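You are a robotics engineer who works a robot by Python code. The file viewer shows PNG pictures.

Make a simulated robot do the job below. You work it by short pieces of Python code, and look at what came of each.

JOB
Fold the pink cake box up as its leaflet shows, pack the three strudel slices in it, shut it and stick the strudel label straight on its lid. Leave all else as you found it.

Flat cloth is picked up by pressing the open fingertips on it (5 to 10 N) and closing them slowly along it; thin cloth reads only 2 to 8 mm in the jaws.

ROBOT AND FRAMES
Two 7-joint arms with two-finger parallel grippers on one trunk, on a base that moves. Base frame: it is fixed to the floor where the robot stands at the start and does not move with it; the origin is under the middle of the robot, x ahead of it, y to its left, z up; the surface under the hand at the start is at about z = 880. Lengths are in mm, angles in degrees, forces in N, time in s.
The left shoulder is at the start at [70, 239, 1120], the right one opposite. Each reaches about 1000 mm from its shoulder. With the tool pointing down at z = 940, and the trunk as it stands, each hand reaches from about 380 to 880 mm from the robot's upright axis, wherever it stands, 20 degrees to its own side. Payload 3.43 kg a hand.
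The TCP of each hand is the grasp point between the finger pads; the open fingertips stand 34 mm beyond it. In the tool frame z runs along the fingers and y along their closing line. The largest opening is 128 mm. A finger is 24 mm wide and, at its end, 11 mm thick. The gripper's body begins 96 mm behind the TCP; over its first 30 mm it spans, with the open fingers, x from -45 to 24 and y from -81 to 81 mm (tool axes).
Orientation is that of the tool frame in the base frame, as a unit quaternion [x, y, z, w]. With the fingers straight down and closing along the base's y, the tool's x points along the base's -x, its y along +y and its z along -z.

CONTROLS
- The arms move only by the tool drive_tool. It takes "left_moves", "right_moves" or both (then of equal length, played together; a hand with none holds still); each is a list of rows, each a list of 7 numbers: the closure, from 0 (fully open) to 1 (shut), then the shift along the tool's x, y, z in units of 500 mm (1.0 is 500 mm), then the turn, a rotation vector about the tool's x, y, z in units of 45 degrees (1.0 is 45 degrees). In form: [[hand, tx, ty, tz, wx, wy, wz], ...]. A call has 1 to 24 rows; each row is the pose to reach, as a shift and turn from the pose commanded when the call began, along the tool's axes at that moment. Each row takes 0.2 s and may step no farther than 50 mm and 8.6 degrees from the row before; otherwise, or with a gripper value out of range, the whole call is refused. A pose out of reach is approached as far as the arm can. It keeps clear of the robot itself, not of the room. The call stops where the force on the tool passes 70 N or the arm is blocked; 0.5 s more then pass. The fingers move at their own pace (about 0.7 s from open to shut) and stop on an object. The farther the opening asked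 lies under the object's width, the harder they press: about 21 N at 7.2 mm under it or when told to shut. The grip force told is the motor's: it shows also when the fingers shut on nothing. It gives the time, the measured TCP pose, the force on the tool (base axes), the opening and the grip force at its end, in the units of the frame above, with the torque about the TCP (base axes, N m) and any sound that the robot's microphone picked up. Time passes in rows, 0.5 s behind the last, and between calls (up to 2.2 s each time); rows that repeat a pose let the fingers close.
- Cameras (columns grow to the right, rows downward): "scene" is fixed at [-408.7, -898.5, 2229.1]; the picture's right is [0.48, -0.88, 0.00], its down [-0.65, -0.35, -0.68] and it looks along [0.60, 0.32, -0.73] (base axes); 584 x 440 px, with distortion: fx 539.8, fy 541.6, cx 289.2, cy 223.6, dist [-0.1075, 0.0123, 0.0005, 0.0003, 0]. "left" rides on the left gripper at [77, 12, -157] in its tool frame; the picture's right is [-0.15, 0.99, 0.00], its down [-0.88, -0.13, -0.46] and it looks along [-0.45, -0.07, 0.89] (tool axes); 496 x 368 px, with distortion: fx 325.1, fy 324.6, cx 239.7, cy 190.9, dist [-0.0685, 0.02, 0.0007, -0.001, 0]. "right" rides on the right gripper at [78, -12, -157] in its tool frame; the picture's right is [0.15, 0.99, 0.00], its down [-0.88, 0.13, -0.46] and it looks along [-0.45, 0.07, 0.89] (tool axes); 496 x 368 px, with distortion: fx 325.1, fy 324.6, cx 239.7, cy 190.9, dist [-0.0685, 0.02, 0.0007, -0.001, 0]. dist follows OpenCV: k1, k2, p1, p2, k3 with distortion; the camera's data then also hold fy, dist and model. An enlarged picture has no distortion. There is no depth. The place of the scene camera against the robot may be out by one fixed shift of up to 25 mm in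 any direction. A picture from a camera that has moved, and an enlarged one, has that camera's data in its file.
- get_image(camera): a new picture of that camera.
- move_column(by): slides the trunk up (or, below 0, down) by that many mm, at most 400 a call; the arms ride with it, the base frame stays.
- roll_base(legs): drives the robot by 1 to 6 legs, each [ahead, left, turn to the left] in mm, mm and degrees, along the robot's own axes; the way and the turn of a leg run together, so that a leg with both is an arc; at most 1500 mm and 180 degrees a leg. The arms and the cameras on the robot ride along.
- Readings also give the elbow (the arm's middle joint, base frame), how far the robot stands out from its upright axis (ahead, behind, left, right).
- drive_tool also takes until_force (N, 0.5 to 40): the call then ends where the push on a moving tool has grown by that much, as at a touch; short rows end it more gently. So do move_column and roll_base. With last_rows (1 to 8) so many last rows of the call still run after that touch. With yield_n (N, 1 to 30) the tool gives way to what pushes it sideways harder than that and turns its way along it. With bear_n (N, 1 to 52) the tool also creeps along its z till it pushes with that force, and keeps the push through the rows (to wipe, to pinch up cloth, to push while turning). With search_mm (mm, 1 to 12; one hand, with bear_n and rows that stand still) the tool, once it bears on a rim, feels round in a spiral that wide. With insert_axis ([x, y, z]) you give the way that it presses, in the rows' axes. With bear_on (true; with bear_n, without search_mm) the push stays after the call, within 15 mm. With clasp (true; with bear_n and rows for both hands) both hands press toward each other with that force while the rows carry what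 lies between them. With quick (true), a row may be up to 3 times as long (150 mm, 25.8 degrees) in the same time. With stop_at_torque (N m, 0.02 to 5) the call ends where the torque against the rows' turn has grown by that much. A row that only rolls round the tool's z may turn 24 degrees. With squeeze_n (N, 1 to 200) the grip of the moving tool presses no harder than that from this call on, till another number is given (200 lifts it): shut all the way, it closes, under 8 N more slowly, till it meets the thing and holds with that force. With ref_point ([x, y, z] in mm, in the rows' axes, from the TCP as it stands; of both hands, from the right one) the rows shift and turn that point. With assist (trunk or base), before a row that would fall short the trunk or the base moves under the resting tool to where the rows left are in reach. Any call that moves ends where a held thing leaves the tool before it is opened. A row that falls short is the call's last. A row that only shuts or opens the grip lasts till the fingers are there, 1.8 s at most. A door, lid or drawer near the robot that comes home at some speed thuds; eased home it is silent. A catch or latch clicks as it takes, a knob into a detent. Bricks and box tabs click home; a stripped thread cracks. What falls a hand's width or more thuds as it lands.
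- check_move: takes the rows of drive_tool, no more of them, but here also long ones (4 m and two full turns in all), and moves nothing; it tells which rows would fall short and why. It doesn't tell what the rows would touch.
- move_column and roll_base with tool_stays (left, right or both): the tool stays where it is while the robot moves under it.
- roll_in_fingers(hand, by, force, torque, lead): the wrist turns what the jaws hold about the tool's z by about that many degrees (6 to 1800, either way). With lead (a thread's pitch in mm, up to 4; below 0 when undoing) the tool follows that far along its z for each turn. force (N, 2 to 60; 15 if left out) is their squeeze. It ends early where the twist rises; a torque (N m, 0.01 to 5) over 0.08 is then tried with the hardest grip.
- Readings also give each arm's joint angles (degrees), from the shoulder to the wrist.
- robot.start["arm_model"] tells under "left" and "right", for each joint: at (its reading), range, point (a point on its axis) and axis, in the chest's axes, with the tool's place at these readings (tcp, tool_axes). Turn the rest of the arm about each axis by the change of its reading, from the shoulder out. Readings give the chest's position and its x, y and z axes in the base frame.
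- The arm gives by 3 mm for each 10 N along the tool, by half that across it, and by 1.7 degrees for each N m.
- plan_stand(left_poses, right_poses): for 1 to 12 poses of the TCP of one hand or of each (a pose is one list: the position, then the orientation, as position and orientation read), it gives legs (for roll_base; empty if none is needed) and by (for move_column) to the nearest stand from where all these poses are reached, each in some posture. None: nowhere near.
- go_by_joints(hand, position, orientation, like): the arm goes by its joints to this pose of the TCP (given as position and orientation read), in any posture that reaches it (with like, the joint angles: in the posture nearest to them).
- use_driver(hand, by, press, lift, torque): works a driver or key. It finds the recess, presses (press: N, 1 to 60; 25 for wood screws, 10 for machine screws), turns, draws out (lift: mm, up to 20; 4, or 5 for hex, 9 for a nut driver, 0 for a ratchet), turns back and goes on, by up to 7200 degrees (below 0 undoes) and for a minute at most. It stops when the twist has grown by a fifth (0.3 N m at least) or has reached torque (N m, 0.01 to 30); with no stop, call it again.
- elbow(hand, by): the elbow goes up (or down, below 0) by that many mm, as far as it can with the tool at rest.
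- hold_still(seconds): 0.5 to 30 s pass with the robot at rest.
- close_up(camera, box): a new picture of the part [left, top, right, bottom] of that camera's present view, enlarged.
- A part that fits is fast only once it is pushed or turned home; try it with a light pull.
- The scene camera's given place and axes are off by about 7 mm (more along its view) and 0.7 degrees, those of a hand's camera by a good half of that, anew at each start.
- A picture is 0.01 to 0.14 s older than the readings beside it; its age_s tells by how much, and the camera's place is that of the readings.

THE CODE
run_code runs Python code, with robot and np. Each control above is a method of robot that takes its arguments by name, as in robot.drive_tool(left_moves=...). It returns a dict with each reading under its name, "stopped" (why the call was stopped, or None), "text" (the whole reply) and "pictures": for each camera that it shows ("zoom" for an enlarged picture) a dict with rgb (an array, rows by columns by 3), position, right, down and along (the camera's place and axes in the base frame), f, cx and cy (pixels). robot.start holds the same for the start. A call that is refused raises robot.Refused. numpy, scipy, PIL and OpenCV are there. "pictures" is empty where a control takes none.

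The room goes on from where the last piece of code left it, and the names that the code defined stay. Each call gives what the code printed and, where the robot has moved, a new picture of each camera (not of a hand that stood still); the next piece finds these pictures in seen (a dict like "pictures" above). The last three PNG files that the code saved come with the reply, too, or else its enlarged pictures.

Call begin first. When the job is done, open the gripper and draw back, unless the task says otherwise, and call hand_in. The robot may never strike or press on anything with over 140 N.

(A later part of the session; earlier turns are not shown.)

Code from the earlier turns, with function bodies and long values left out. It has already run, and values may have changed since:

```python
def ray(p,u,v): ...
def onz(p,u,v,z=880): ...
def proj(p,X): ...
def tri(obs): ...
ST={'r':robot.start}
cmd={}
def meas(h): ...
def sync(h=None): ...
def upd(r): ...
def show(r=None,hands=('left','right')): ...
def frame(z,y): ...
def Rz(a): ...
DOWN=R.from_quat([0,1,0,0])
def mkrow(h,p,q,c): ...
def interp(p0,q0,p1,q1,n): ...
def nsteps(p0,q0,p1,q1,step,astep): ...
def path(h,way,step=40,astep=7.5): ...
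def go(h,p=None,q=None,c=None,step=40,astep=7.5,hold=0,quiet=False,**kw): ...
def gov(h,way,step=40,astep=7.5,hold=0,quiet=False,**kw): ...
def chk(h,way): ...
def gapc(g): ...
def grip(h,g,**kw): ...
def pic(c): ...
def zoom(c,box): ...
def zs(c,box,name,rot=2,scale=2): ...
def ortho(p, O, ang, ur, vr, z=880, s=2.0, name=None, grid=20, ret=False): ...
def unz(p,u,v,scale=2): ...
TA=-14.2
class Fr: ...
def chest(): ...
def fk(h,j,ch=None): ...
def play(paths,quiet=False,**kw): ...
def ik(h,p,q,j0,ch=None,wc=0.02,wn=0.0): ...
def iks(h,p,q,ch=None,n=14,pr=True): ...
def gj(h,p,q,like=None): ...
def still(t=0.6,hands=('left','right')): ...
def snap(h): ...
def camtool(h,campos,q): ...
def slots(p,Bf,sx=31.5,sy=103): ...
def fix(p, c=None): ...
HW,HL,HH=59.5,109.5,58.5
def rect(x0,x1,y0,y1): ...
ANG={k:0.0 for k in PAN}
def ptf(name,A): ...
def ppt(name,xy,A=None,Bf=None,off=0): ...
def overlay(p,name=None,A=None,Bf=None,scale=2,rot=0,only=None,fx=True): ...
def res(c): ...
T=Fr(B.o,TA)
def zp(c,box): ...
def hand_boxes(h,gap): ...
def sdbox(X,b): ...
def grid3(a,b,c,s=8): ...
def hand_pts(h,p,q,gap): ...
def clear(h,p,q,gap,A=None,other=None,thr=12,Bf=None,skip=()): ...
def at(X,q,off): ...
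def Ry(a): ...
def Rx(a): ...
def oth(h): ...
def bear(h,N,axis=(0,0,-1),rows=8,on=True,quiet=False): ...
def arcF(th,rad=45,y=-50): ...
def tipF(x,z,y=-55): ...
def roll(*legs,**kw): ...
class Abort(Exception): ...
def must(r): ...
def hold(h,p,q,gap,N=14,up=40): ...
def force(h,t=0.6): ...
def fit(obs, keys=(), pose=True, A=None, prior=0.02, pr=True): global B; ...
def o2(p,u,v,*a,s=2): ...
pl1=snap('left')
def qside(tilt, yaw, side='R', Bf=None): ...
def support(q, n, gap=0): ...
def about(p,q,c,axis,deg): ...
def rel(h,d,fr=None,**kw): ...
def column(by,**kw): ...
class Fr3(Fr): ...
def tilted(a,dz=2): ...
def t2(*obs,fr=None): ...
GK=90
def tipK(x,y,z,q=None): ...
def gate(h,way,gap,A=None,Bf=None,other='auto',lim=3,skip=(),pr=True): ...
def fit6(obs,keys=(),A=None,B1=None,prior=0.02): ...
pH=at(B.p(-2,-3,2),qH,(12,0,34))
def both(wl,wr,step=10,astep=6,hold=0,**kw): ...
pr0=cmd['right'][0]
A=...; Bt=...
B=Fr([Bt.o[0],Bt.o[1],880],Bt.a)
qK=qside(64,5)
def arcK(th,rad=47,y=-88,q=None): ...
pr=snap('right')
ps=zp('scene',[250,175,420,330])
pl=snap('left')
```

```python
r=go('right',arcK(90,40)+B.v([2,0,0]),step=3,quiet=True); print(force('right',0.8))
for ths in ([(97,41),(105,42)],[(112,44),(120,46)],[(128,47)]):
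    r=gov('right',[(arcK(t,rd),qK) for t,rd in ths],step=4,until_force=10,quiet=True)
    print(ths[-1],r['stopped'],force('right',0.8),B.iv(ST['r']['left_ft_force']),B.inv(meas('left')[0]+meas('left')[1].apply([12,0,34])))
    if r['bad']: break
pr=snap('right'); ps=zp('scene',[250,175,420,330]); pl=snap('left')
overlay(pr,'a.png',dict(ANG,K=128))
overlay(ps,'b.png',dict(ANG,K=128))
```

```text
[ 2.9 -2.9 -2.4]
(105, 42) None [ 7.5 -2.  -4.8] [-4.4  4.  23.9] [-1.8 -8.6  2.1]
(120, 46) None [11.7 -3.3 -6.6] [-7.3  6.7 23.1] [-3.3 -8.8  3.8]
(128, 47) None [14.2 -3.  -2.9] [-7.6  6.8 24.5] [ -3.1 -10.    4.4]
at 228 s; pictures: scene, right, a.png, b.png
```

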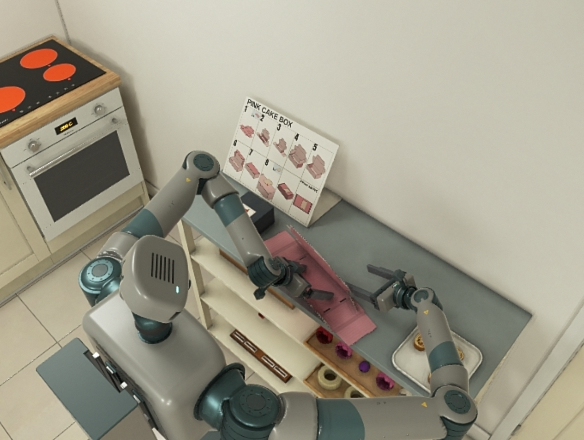

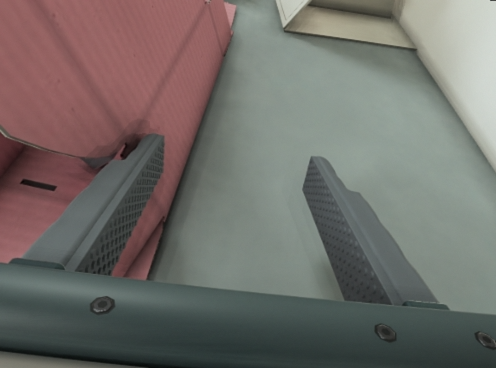

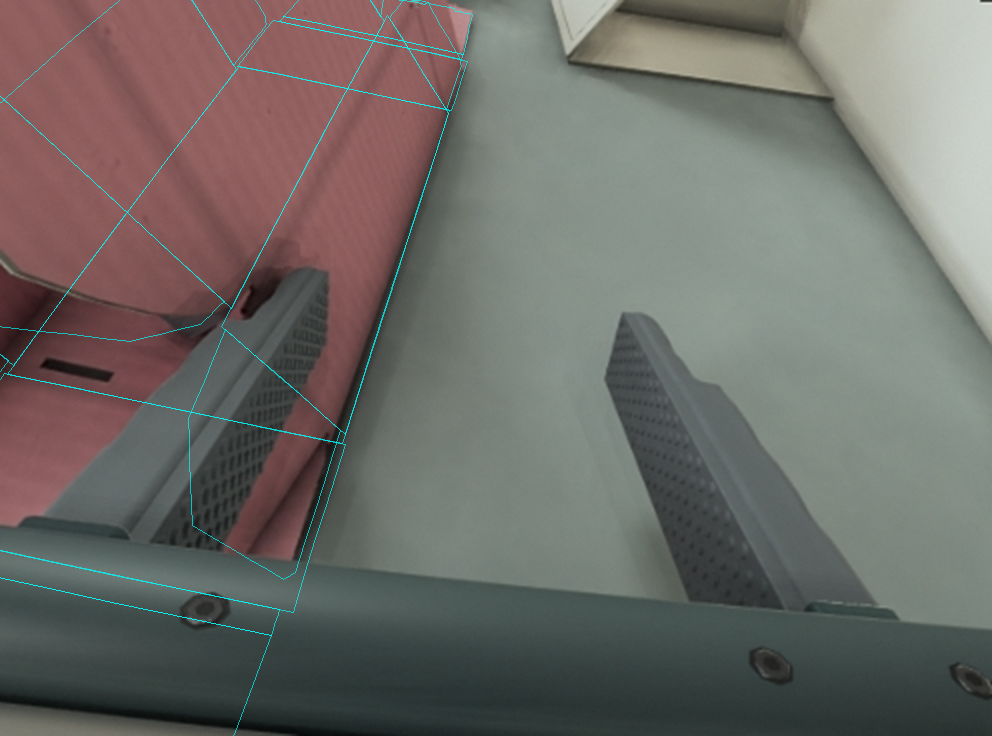

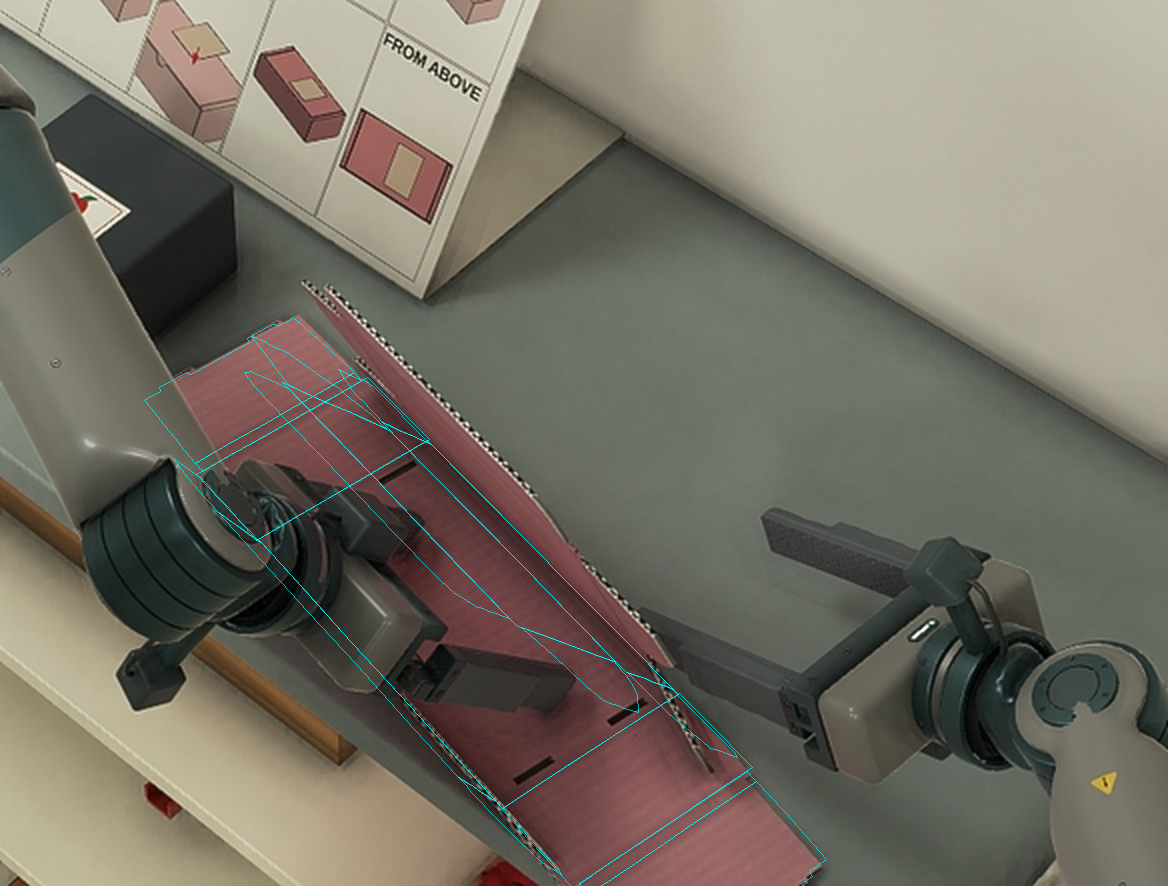

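```python
r=gov('right',[(arcK(t,rd),qK) for t,rd in [(115,44),(100,41),(85,39)]],step=5,quiet=True)
must(go('right',arcK(85,39)+B.v([22,-25,-6]),step=8,quiet=True))
must(go('right',tipK(105,-190,60),step=15,quiet=True))
show()
pr=snap('right'); ps=zp('scene',[250,175,420,330]); pl=snap('left')
overlay(pr,'a.png',dict(ANG,K=75))
overlay(ps,'b.png',dict(ANG,K=75))
```

```text
t=234.2 stop=None
  L p=[ 460.9 -494.9  915.2] z=[ 0.626 -0.295 -0.722] y=[0.427 0.904 0.001] F=[-3.3  2.6 25. ] T=[-0.23, -0.17, -0.38] gap=119.7 gf=0.1
  R p=[ 532.5 -756.3  955.7] z=[ 0.305  0.844 -0.441] y=[ 0.939 -0.344 -0.009] F=[-0.3 -0.1 -0.4] T=[0.01, 0.03, 0.02] gap=90.0 gf=0.1
at 234 s; pictures: scene, right, a.png, b.png
```

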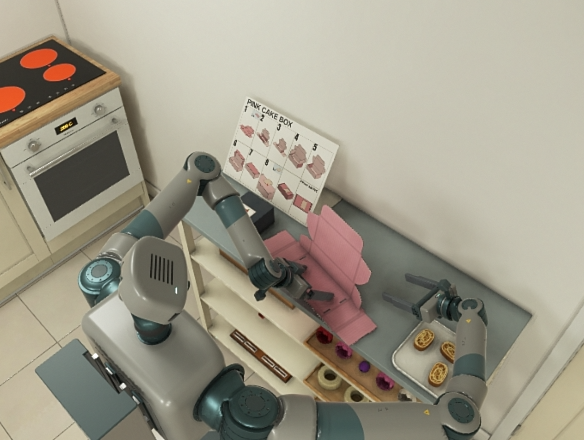

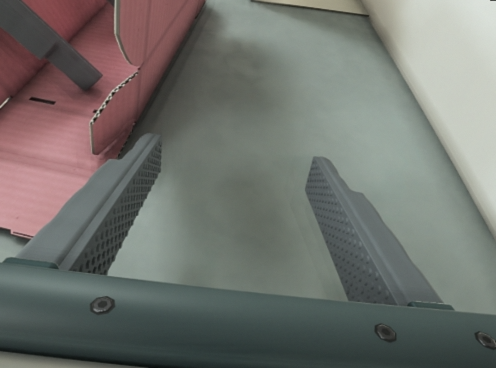

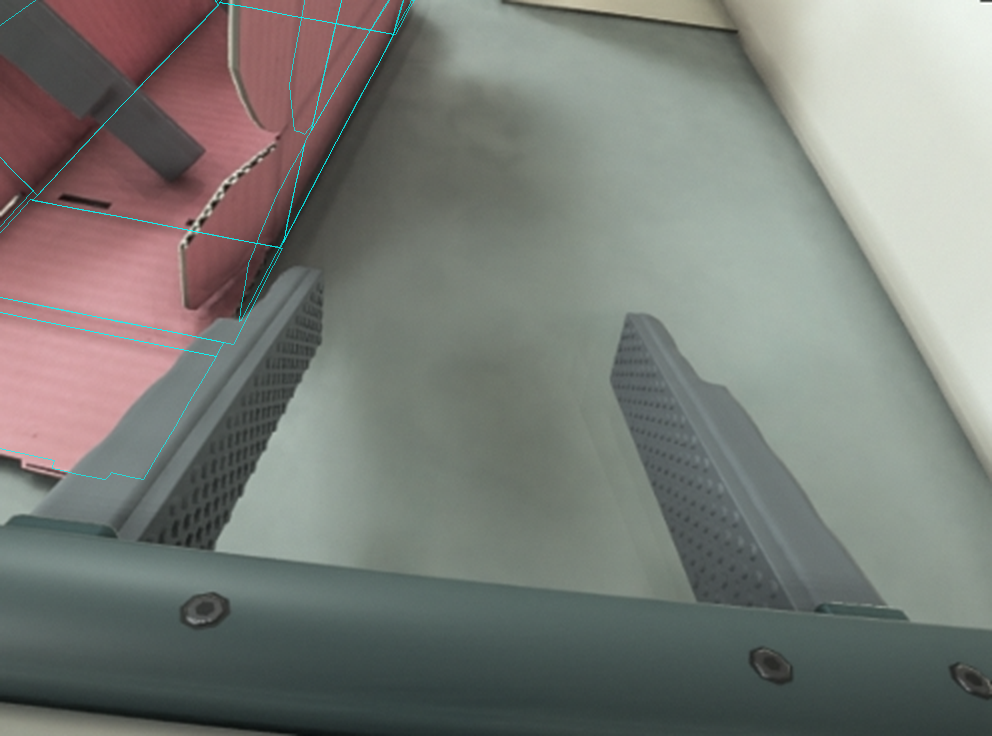

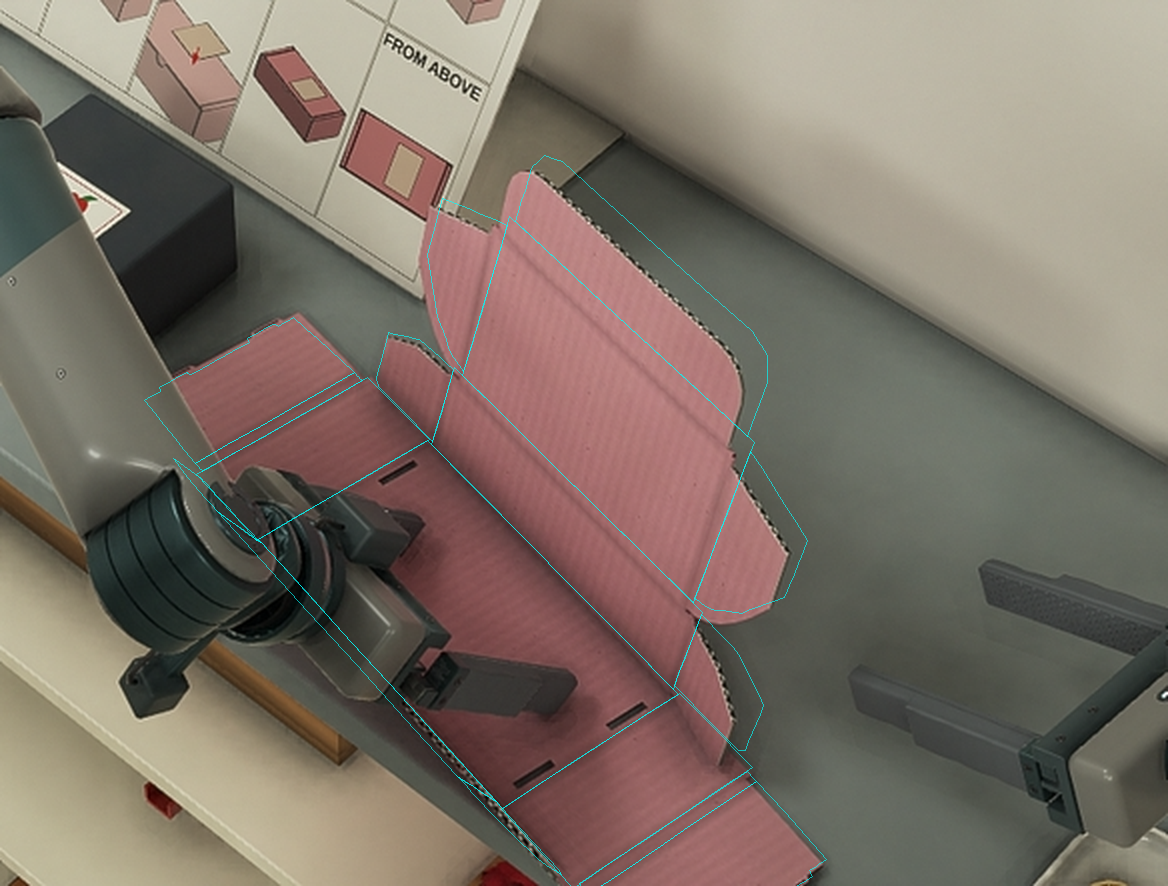

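```python
B,A=fit([o2(ps,533,774,'base',-31.35,-102.65,1),o2(ps,626,716,'base',31.35,-102.65,1),o2(ps,398,472,'base',31.35,102.65,1),o2(ps,788,552,'dR',208,-148),o2(ps,433,206,'dL',208,148),o2(ps,734,455,'lid',232,-98),o2(ps,386,335,'eKL',100.5,160.5),o2(ps,734,722,'eKR',100.5,-160.5),
 o2(pr,184,246,'eKR',100.5,-160.5),o2(pr,187,306,'eKR',65.5,-160.5),o2(pr,85,202,'base',-31.35,-102.65,1),o2(pr,279,137,'K',118,-105.5),o2(pr,233,68,'dR',168,-148)],['K','lid','dR','eKR'],A=dict(ANG,K=80,eKR=20))
ANG.update(A)
zs('left',[100,100,400,325],'a.png',rot=0,scale=1.5)
overlay(pl,'b.png',dict(ANG,F=75))
```

```text
pose T [-11.7  11.9   0. ] ang -12.1 {'K': np.float64(80.1), 'lid': np.float64(-2.1), 'dR': np.float64(2.9), 'eKR': np.float64(15.4)} res [0.8 0.3 0.7 2.1 0.5 1.2 1.1 1.6 0.5 1.4 1.7 0.6 1.3]
at 234 s; pictures: a.png, b.png
```

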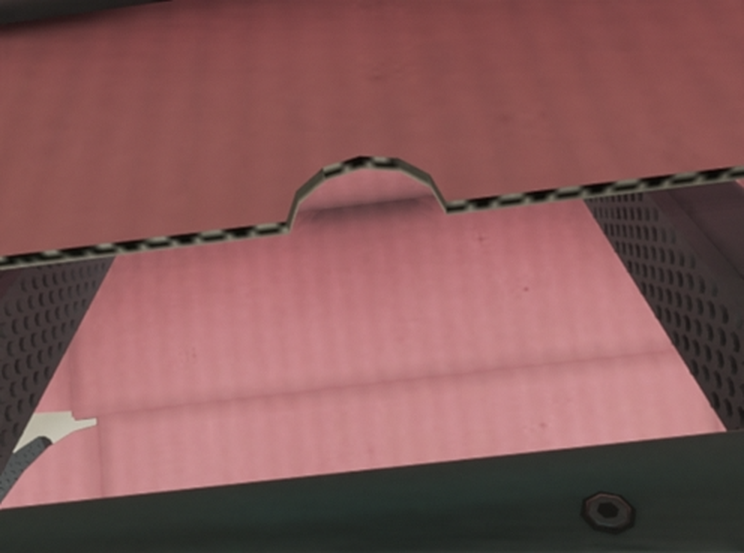

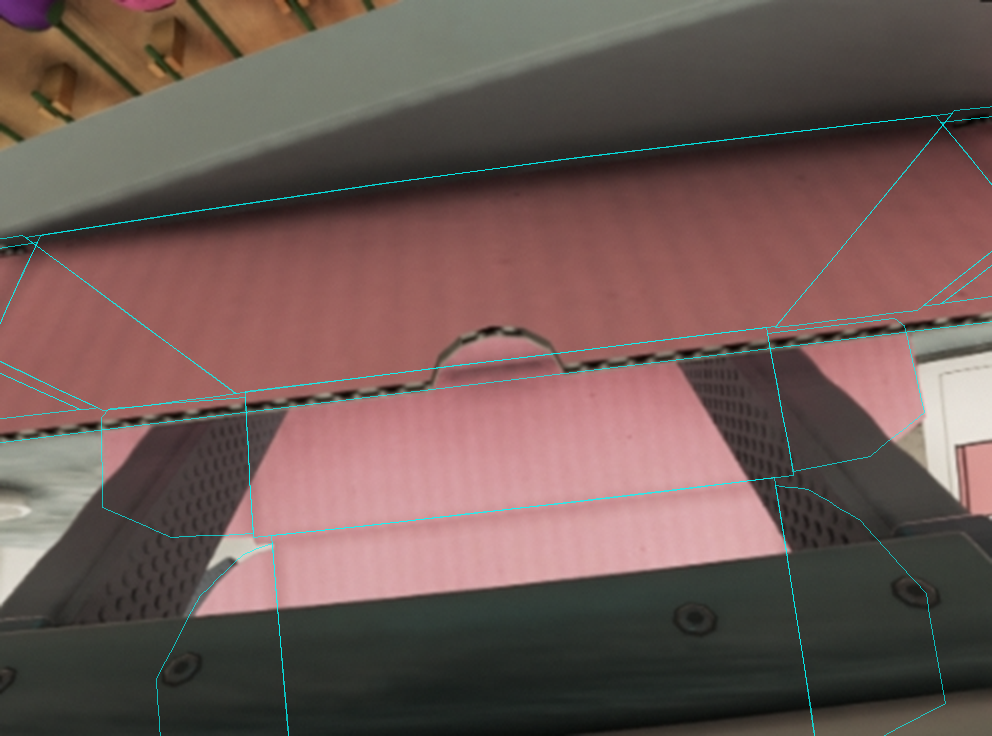

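```python
ANG['F']=74
def forkK(th,tilt=47,r=27,y=-90,back=0):
    q0=qside(tilt,0); p0=at(B.p(HW,y,1+r),q0,(0,0,34+back))
    return about(p0,q0,B.p(HW,0,1),B.v([0,-1,0]),th-90)
print(clear('right',*forkK(80,back=85),40,ANG,oth('right')))
print(clear('right',*forkK(80),40,ANG,oth('right')))
for th in (100,115,126): print(th,clear('right',*forkK(th),3.5,dict(ANG,K=th,eKR=0),oth('right')))
chk('right',[forkK(80,back=85),forkK(80),forkK(100),forkK(126)])
```

```text
[]
['eKR/fin- 11', 'other/tip- 23']
100 ['K/tip- 2', 'K/tip+ 2', 'lid/tip- 6', 'lid/tip+ 6', 'eKR/fin- 2', 'eKR/tip- 2', 'dR/fin- 1', 'dR/fin+ 2']
115 ['base/tip- 11', 'K/tip- 2', 'K/tip+ 2', 'lid/tip- 6', 'lid/tip+ 6', 'eKR/fin- 2', 'eKR/tip- 2', 'dR/fin- 1', 'dR/fin+ 2', 'other/tip- 18']
126 ['base/tip- 8', 'K/tip- 2', 'K/tip+ 2', 'lid/tip- 6', 'lid/tip+ 6', 'eKR/tip- 2', 'eKR/fin- 2', 'dR/fin- 1', 'dR/fin+ 2', 'table/tip- 9', 'other/tip- 12']
every row is in reach
at 234 s; pictures: scene
```

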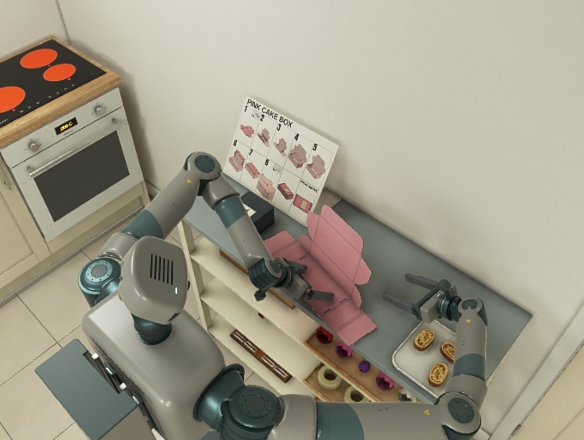

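```python
must(go('right',*forkK(80,back=125),c=gapc(44),quiet=True))
must(go('right',*forkK(80),step=15,until_force=4,quiet=True))
go('right',c=gapc(4),hold=3)
for ths in ([90,100],[108,116],[124]):
    r=gov('right',[forkK(t) for t in ths],step=4,astep=3,until_force=14,quiet=True)
    print(ths[-1],r['stopped'],force('right',0.8),B.iv(ST['r']['right_ft_torque']),ST['r']['right_finger_gap'],B.iv(ST['r']['left_ft_force']),B.inv(meas('left')[0]+meas('left')[1].apply([12,0,34])))
    if r['bad']: break
pr=snap('right'); ps=zp('scene',[250,175,420,330]); pl=snap('left')
overlay(pr,'a.png',dict(ANG,K=124,eKR=0))
overlay(ps,'b.png',dict(ANG,K=124,eKR=0))
```

```text
t=242.2 stop=None
  R p=[ 491.6 -625.8  931.8] z=[ 0.213  0.71  -0.671] y=[ 0.881 -0.436 -0.181] F=[ 0.8  0.  -1.9] T=[0.02, 0.01, -0.02] gap=3.6 gf=1.0
  right joints allow a turn about the tool's z of: [270.0, -140.0]
100 None [ 2.6 -0.4 -1.5] [ 0.  0. -0.] 4.0 [-4.   2.3 24. ] [-1.3 -9.5  2.3]
116 None [ 2.9 -1.   0.6] [ 0.  0. -0.] 4.4 [-4.6  0.6 24.8] [-1.2 -9.6  2.3]
124 None [ 2.7 -0.2 -0.5] [-0.  0.  0.] 4.3 [-3.3  2.  25.6] [-1.1 -9.6  2.3]
at 250 s; pictures: scene, right, a.png, b.png
```

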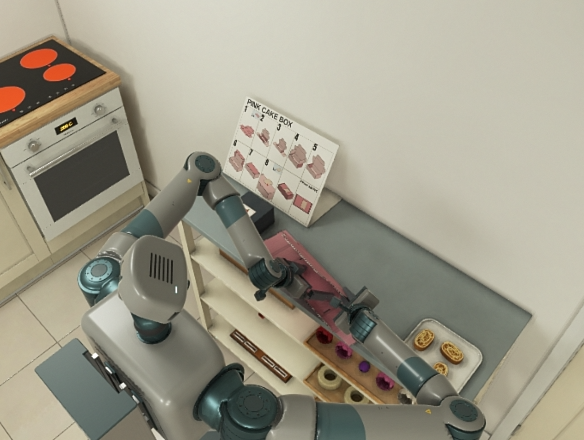

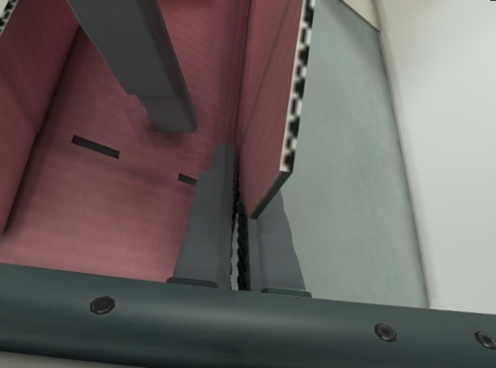

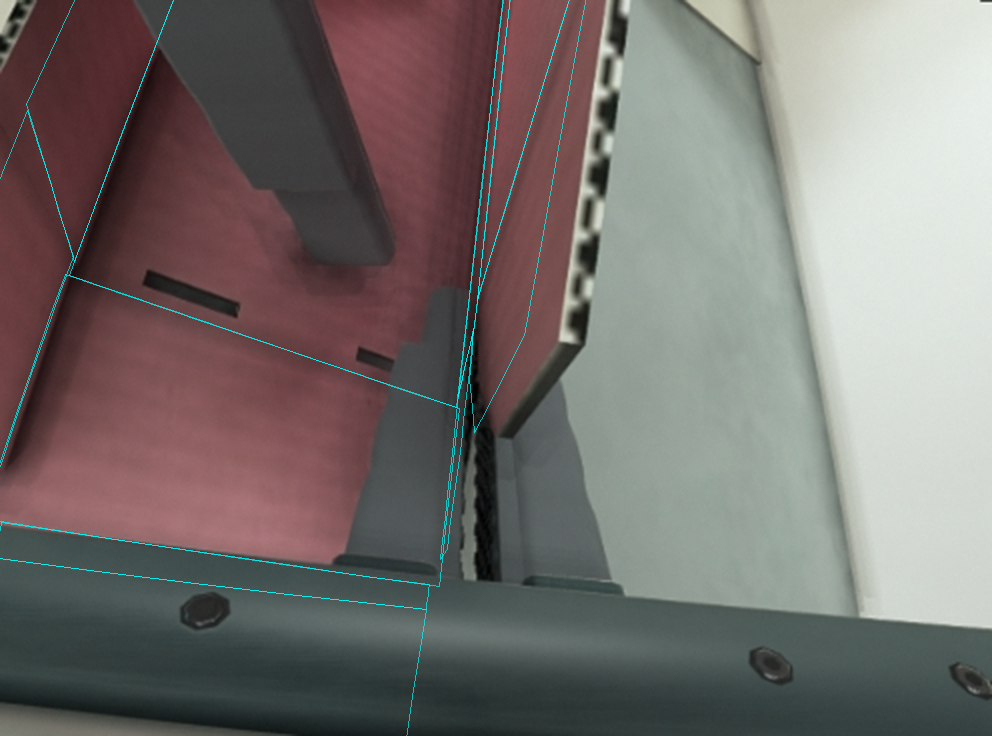

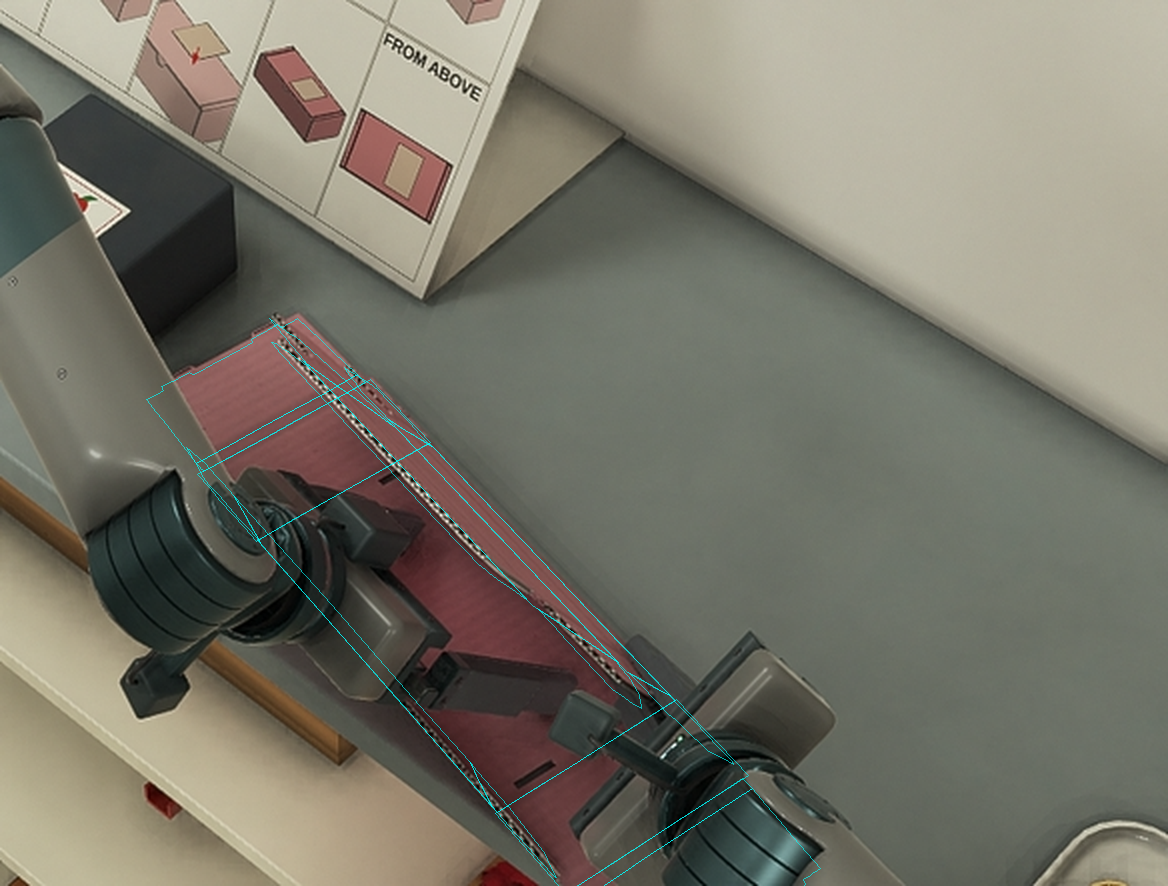

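```python
must(gov('right',[forkK(t) for t in (115,105,97,90)],step=6,astep=4,quiet=True))
go('right',c=gapc(40),hold=3,quiet=True); upd(robot.hold_still(seconds=2))
pr=snap('right'); ps=zp('scene',[250,175,420,330]); pl=snap('left')
overlay(pr,'a.png',dict(ANG,K=90,eKR=10,lid=0))
overlay(ps,'b.png',dict(ANG,K=90,eKR=10,lid=0))
```

```text
at 255 s; pictures: scene, right, a.png, b.png
```

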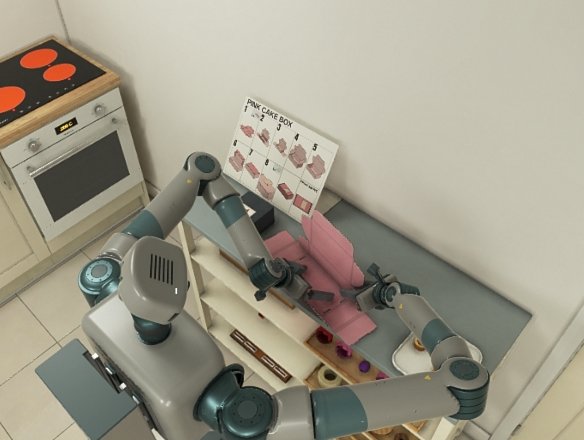

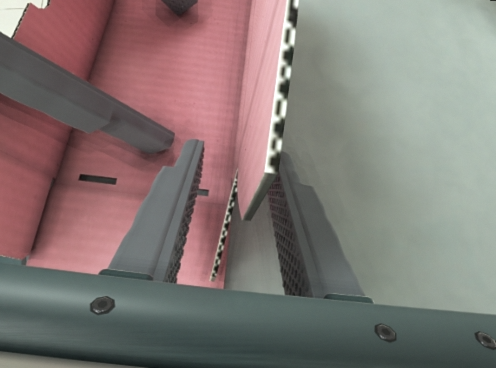

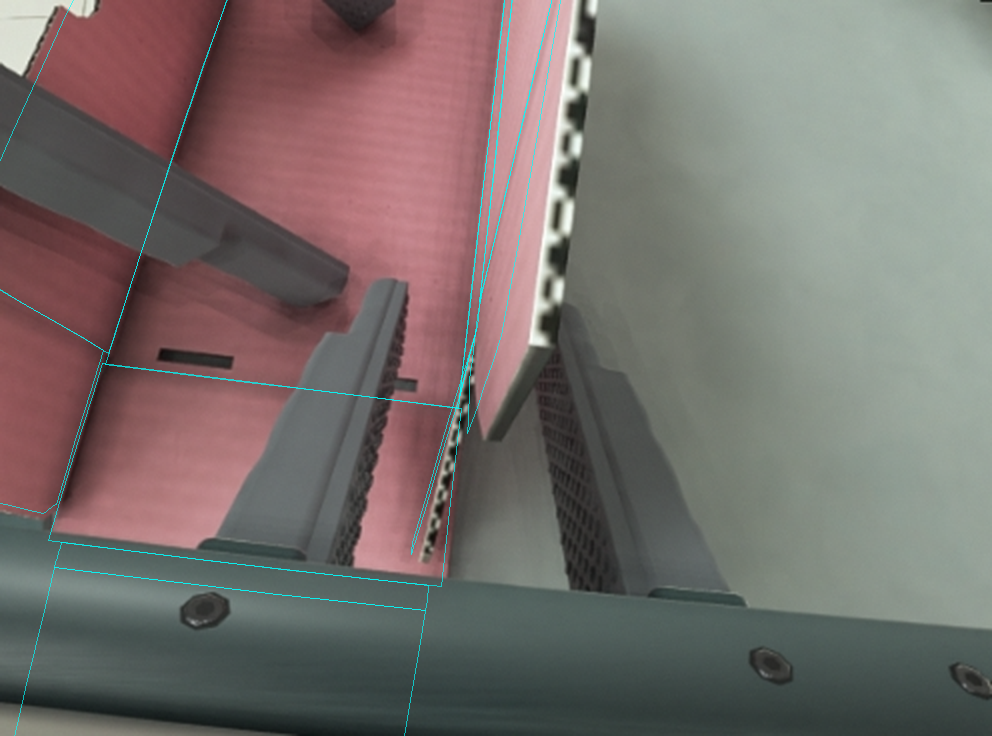

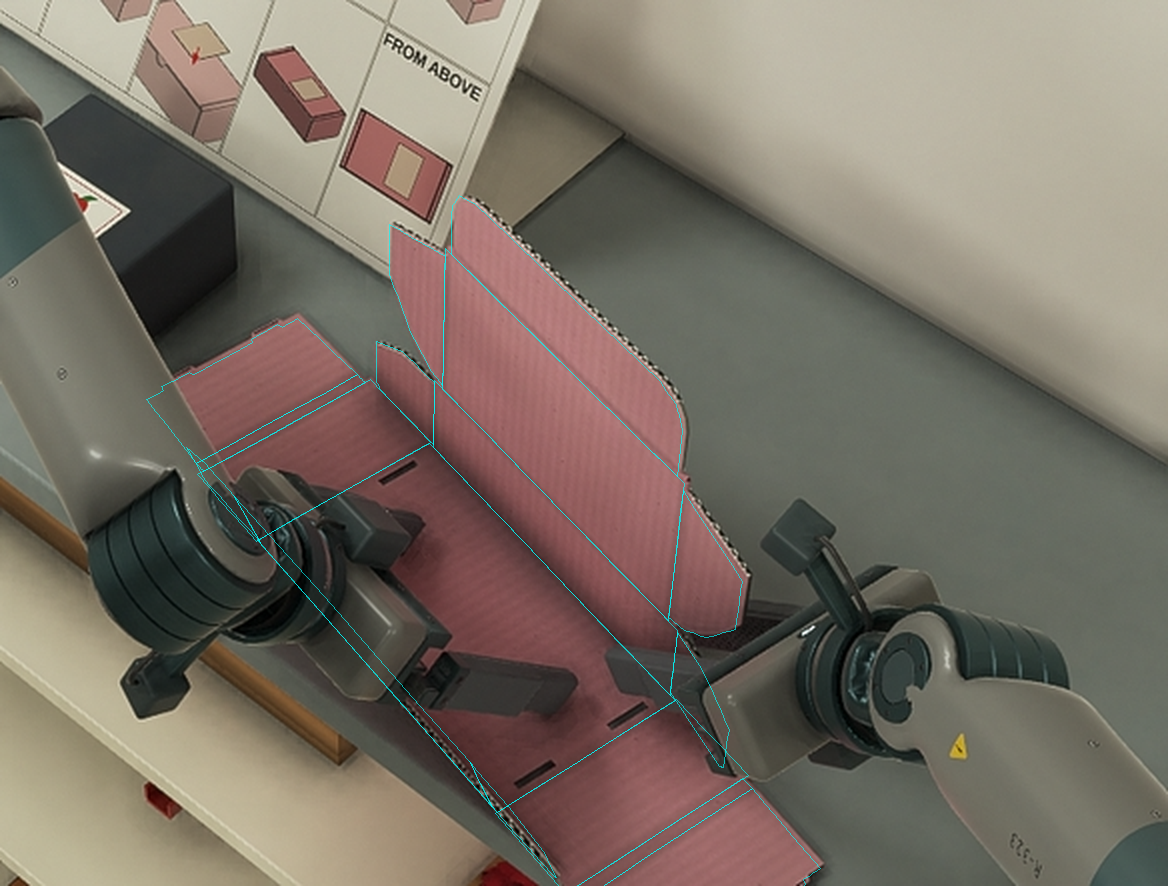

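```python
ANG.update(K=89,lid=0,eKR=9,dR=2)
must(go('right',*forkK(90,back=125),step=25,quiet=True))
sync('left'); p,q=cmd['left']
must(go('left',p+[0,0,6],step=3,quiet=True)); must(go('left',p+[0,0,6]+q.apply([0,0,-25])+[0,0,30],step=15,quiet=True))
qH=Rz(B.a)*Ry(-4)*DOWN; pH=at(B.p(9,42,2),qH,(12,0,34))
wayL=[(pH+B.v([-25,0,90]),qH,gapc(72)),(pH+[0,0,40],qH)]
def forkF(th,tilt=47,r=27,y=-90,back=0):
    q0=qside(tilt,0); p0=at(B.p(-HW,y,1+r),q0,(0,0,34+back))
    return about(p0,q0,B.p(-HW,0,1),B.v([0,1,0]),th-90)
if gate('left',wayL,72):
    must(gov('left',wayL,quiet=True)); hold('left',pH,qH,72,N=22)
for th,bk,g in ((74,125,40),(74,0,40),(100,0,4),(126,0,4)): print(th,clear('right',*forkF(th,back=bk),g,dict(ANG,F=th),oth('right')))
chk('right',[forkF(74,back=125),forkF(74),forkF(100),forkF(126)])
pl=snap('left');overlay(pl,'a.png')
```

```text
0 []
  1 ['lid/body 6', 'tuck/body 6', 'dL/body 10']
every row is in reach
t=265.0 stop=None
  L p=[ 517.7 -464.   918. ] z=[ 0.042 -0.022 -0.999] y=[ 0.435  0.9   -0.001] F=[-0.9  2.3 22.8] T=[0.14, 0.23, -0.03] gap=71.8 gf=0.2
  left joints allow a turn about the tool's z of: [50.0, -290.0]
74 []
74 []
100 ['F/tip- 2', 'F/tip+ 2', 'eFR/tip- 2', 'eFR/fin- 2']
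126 ['base/tip+ 7', 'F/tip- 2', 'F/tip+ 2', 'eFR/tip- 2', 'eFR/fin- 2', 'table/tip+ 9']
every row is in reach
at 265 s; pictures: scene, right, left, a.png
```

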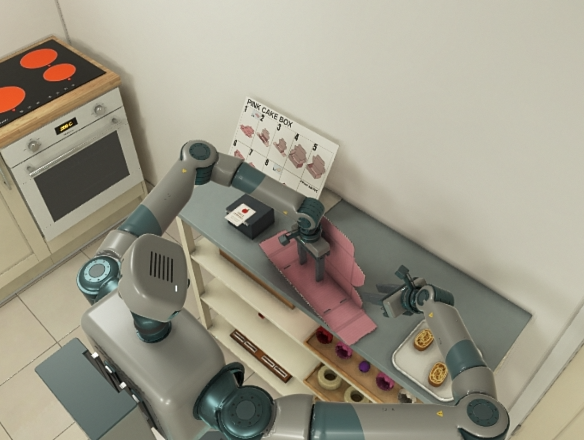

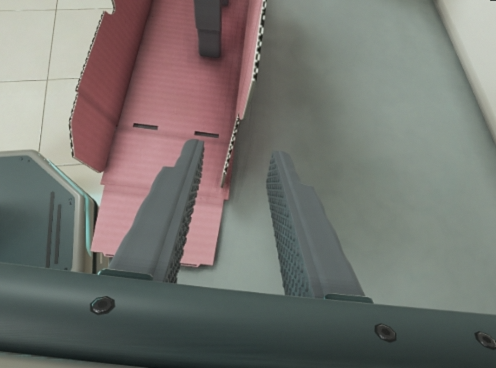

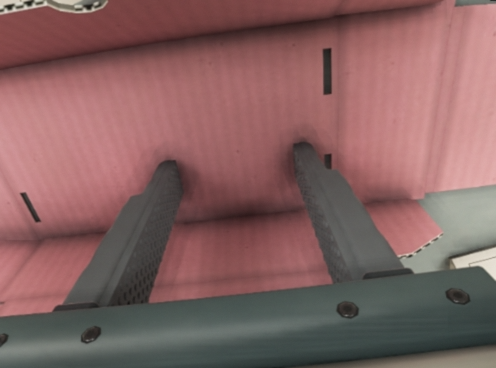

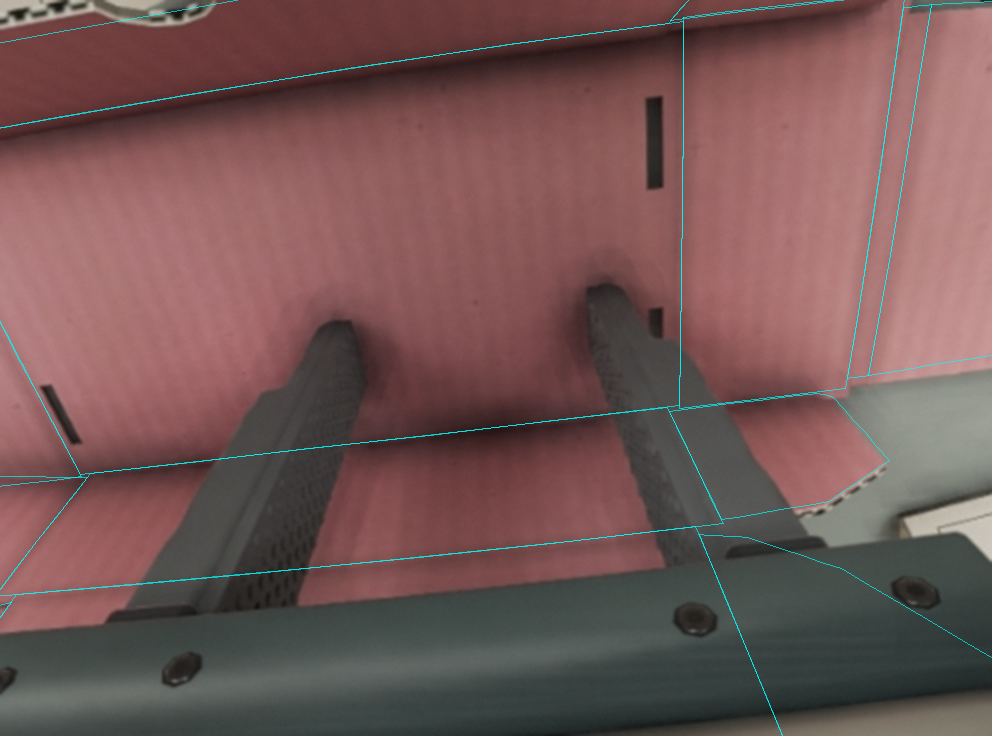

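```python
pr=snap('right')
B,A=fit([o2(pl,654,142,'base',-31.35,102.65,1),o2(pl,61,414,'base',31.35,-102.65,1),(pr,146,126,'base',-31.35,-102.65,1),(pr,207,134,'base',31.35,-102.65,1),(pr,71,120,'eFR',-100.5,-160.5),(pr,100,11,'F',-118,-105.5)][:5]+[o2(pl,98,6,'F',-118,-10.5)],['F'])
ANG.update(A); f0=ANG['F']
must(go('right',*forkF(f0,back=125),c=gapc(40),quiet=True))
must(go('right',*forkF(f0),step=15,until_force=4,quiet=True))
go('right',c=gapc(4),hold=3,quiet=True)
for ths in ([85,100],[110,119,127]):
    r=gov('right',[forkF(t) for t in ths],step=4,astep=3,until_force=14,quiet=True)
    print(ths[-1],r['stopped'],force('right',0.8),ST['r']['right_finger_gap'],B.iv(ST['r']['left_ft_force']))
    if r['bad']: break
pl1=snap('left')
must(gov('right',[forkF(t) for t in (115,105,97,90)],step=6,astep=4,quiet=True))
go('right',c=gapc(40),hold=3,quiet=True); upd(robot.hold_still(seconds=1))
pr=snap('right'); pl=snap('left')
overlay(pl1,'a.png',dict(ANG,F=127));overlay(pl,'b.png',dict(ANG,F=90));overlay(pr,'c.png',dict(ANG,F=90))
```

```text
pose T [-9.3 15.4  0. ] ang -14.2 {'F': np.float64(72.2)} res [ 7.5  4.   4.9  3.5 23.6  8.5]
t=266.6 stop=None
  R p=[ 304.3 -627.6 1012.6] z=[ 0.518  0.553 -0.652] y=[ 0.843 -0.457  0.283] F=[-1.  -0.6 -1.1] T=[-0.04, -0.02, 0.01] gap=39.9 gf=0.0
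  right hand out of reach, approached as far as the arm can: row 5 (row 5: joint 4 at its end (1 is at the shoulder); short by 9.0 mm and 1.0 degrees) | right joints allow a turn about the tool's z of: [170.0, -220.0]
Traceback (most recent call last):
  File "code53", line 5, in <module>
    must(go('right',*forkF(f0,back=125),c=gapc(40),quiet=True))
    ~~~~^^^^^^^^^^^^^^^^^^^^^^^^^^^^^^^^^^^^^^^^^^^^^^^^^^^^^^^
  File "code24", line 4, in must
    if r['bad']: raise Abort(r['text'][-400:])
                 ^^^^^^^^^^^^^^^^^^^^^^^^^^^^^
Abort: nt 4 at its end (1 is at the shoulder); short by 9.0 mm and 1.0 degrees)
right joints allow a turn about the tool's z of: [170.0, -220.0]
trunk travel left (down, up): [-708.0, 232.0]
robot x, y, heading: [-108.7, -384.7, -14.2]
stands out: [668.0, 299.0, 450.0, 685.0]
chest position: [-106.1, -386.3, 1227.5]
chest axes: [[0.9694, -0.2454, -0.0018], [0.2454, 0.9694, 0.001], [0.0015, -0.0014, 1.0]]
at 267 s; pictures: scene, right
```

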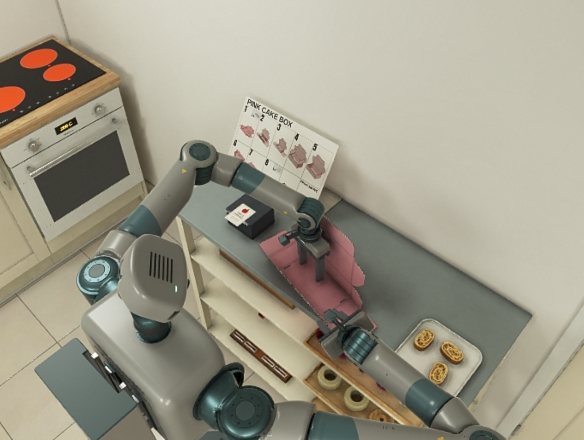

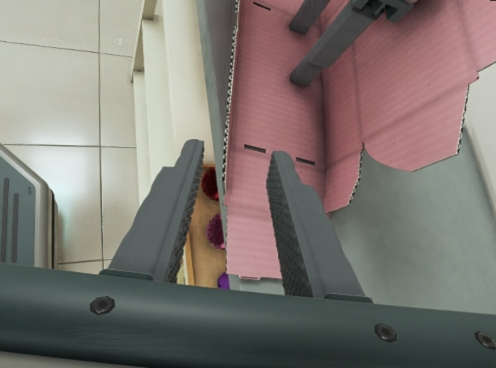

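```python
_fit=fit
def fit(*a,**k):
    Bf,A=_fit(*a,**k)
    obs=a[0]; e=[]
    for o in obs:
        X=ppt(o[3],o[4:6],A,Bf,o[6] if len(o)>6 else 0)[0]; c,w=ray(fix(o[0]),o[1],o[2]); e.append(np.linalg.norm(np.cross(X-c,w)))
    if max(e)>3.5: raise Abort('bad fit')
    return Bf,A
pr2=snap('right')
B,A=fit([o2(pl,654,142,'base',-31.35,102.65,1),o2(pl,61,414,'base',31.35,-102.65,1),(pr,146,126,'base',-31.35,-102.65,1),(pr,207,134,'base',31.35,-102.65,1),(pr2,255,149,'base',-31.35,-102.65,1),(pr2,305.5,162,'base',31.35,-102.65,1),(pr2,261,6,'base',-31.35,102.65,1),o2(pl,98,6,'F',-118,-10.5)],['F'])
ANG.update(A); f0=ANG['F']
overlay(pr2,'a.png')
for a in (dict(th=f0,back=80),dict(th=f0,back=0),dict(th=127)): print(ik('right',*forkF(**a),ST['r']['right_joint angles']))
```

```text
pose T [-11.3  11.    0. ] ang -11.8 {'F': np.float64(70.5)} res [1.7 0.6 1.4 1.3 0.3 0.4 1.1 1.3]
(array([  41.6,   54.8,  -51.2,  140.9, -120.9,   58.5,  -11.3]), np.float64(0.03350276753103897), np.float64(3.142314709005319))
(array([  41.3,   45.3,  -58.1,  133.1, -130.1,   57.9,  -11. ]), np.float64(0.02440764792829166), np.float64(10.937201923525663))
(array([ 62.8,  42.1, -76.7,  95.8, -57. ,  59.7, -26.7]), np.float64(0.03306484246072132), np.float64(48.171572435494014))
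at 267 s; pictures: a.png
```

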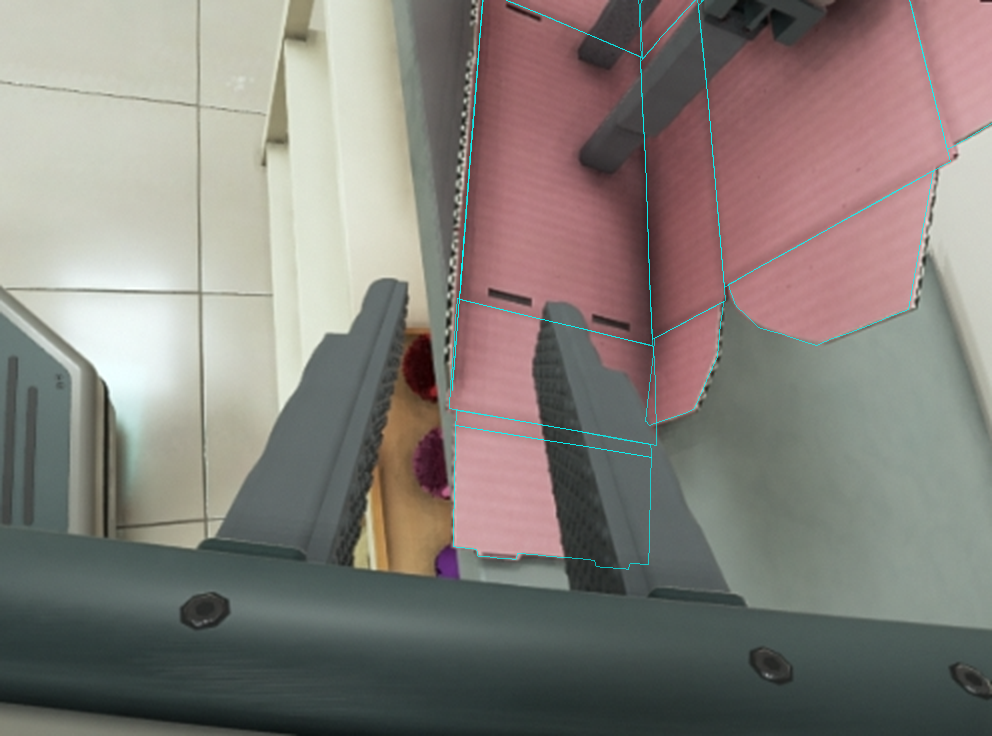

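```python
ANG['F']=72
way=[forkF(82,back=80),forkF(82)]
if gate('right',way,52):
    must(go('right',*way[0],c=gapc(52),step=20,quiet=True))
    must(go('right',*way[1],step=15,until_force=4,quiet=True))
    go('right',c=gapc(4),hold=3,quiet=True)
    for ths in ([90,100],[110,119,127]):
        r=gov('right',[forkF(t) for t in ths],step=4,astep=3,until_force=14,quiet=True)
        print(ths[-1],r['stopped'],force('right',0.8),ST['r']['right_finger_gap'],B.iv(ST['r']['left_ft_force']))
        if r['bad']: break
    pl1=snap('left')
    must(gov('right',[forkF(t) for t in (115,105,97,90)],step=6,astep=4,quiet=True))
    go('right',c=gapc(40),hold=3,quiet=True); upd(robot.hold_still(seconds=1))
    pr=snap('right'); pl=snap('left')
    overlay(pl1,'a.png',dict(ANG,F=127));overlay(pl,'b.png',dict(ANG,F=90));overlay(pr,'c.png',dict(ANG,F=90))
```

```text
0 []
  1 []
every row is in reach
100 None [-1.9 -1.1  0.1] 4.3 [-1.   1.3 21.1]
127 None [-3.  -2.   1.7] 5.0 [-1.   1.1 20.4]
at 284 s; pictures: scene, right, a.png, b.png, c.png
```

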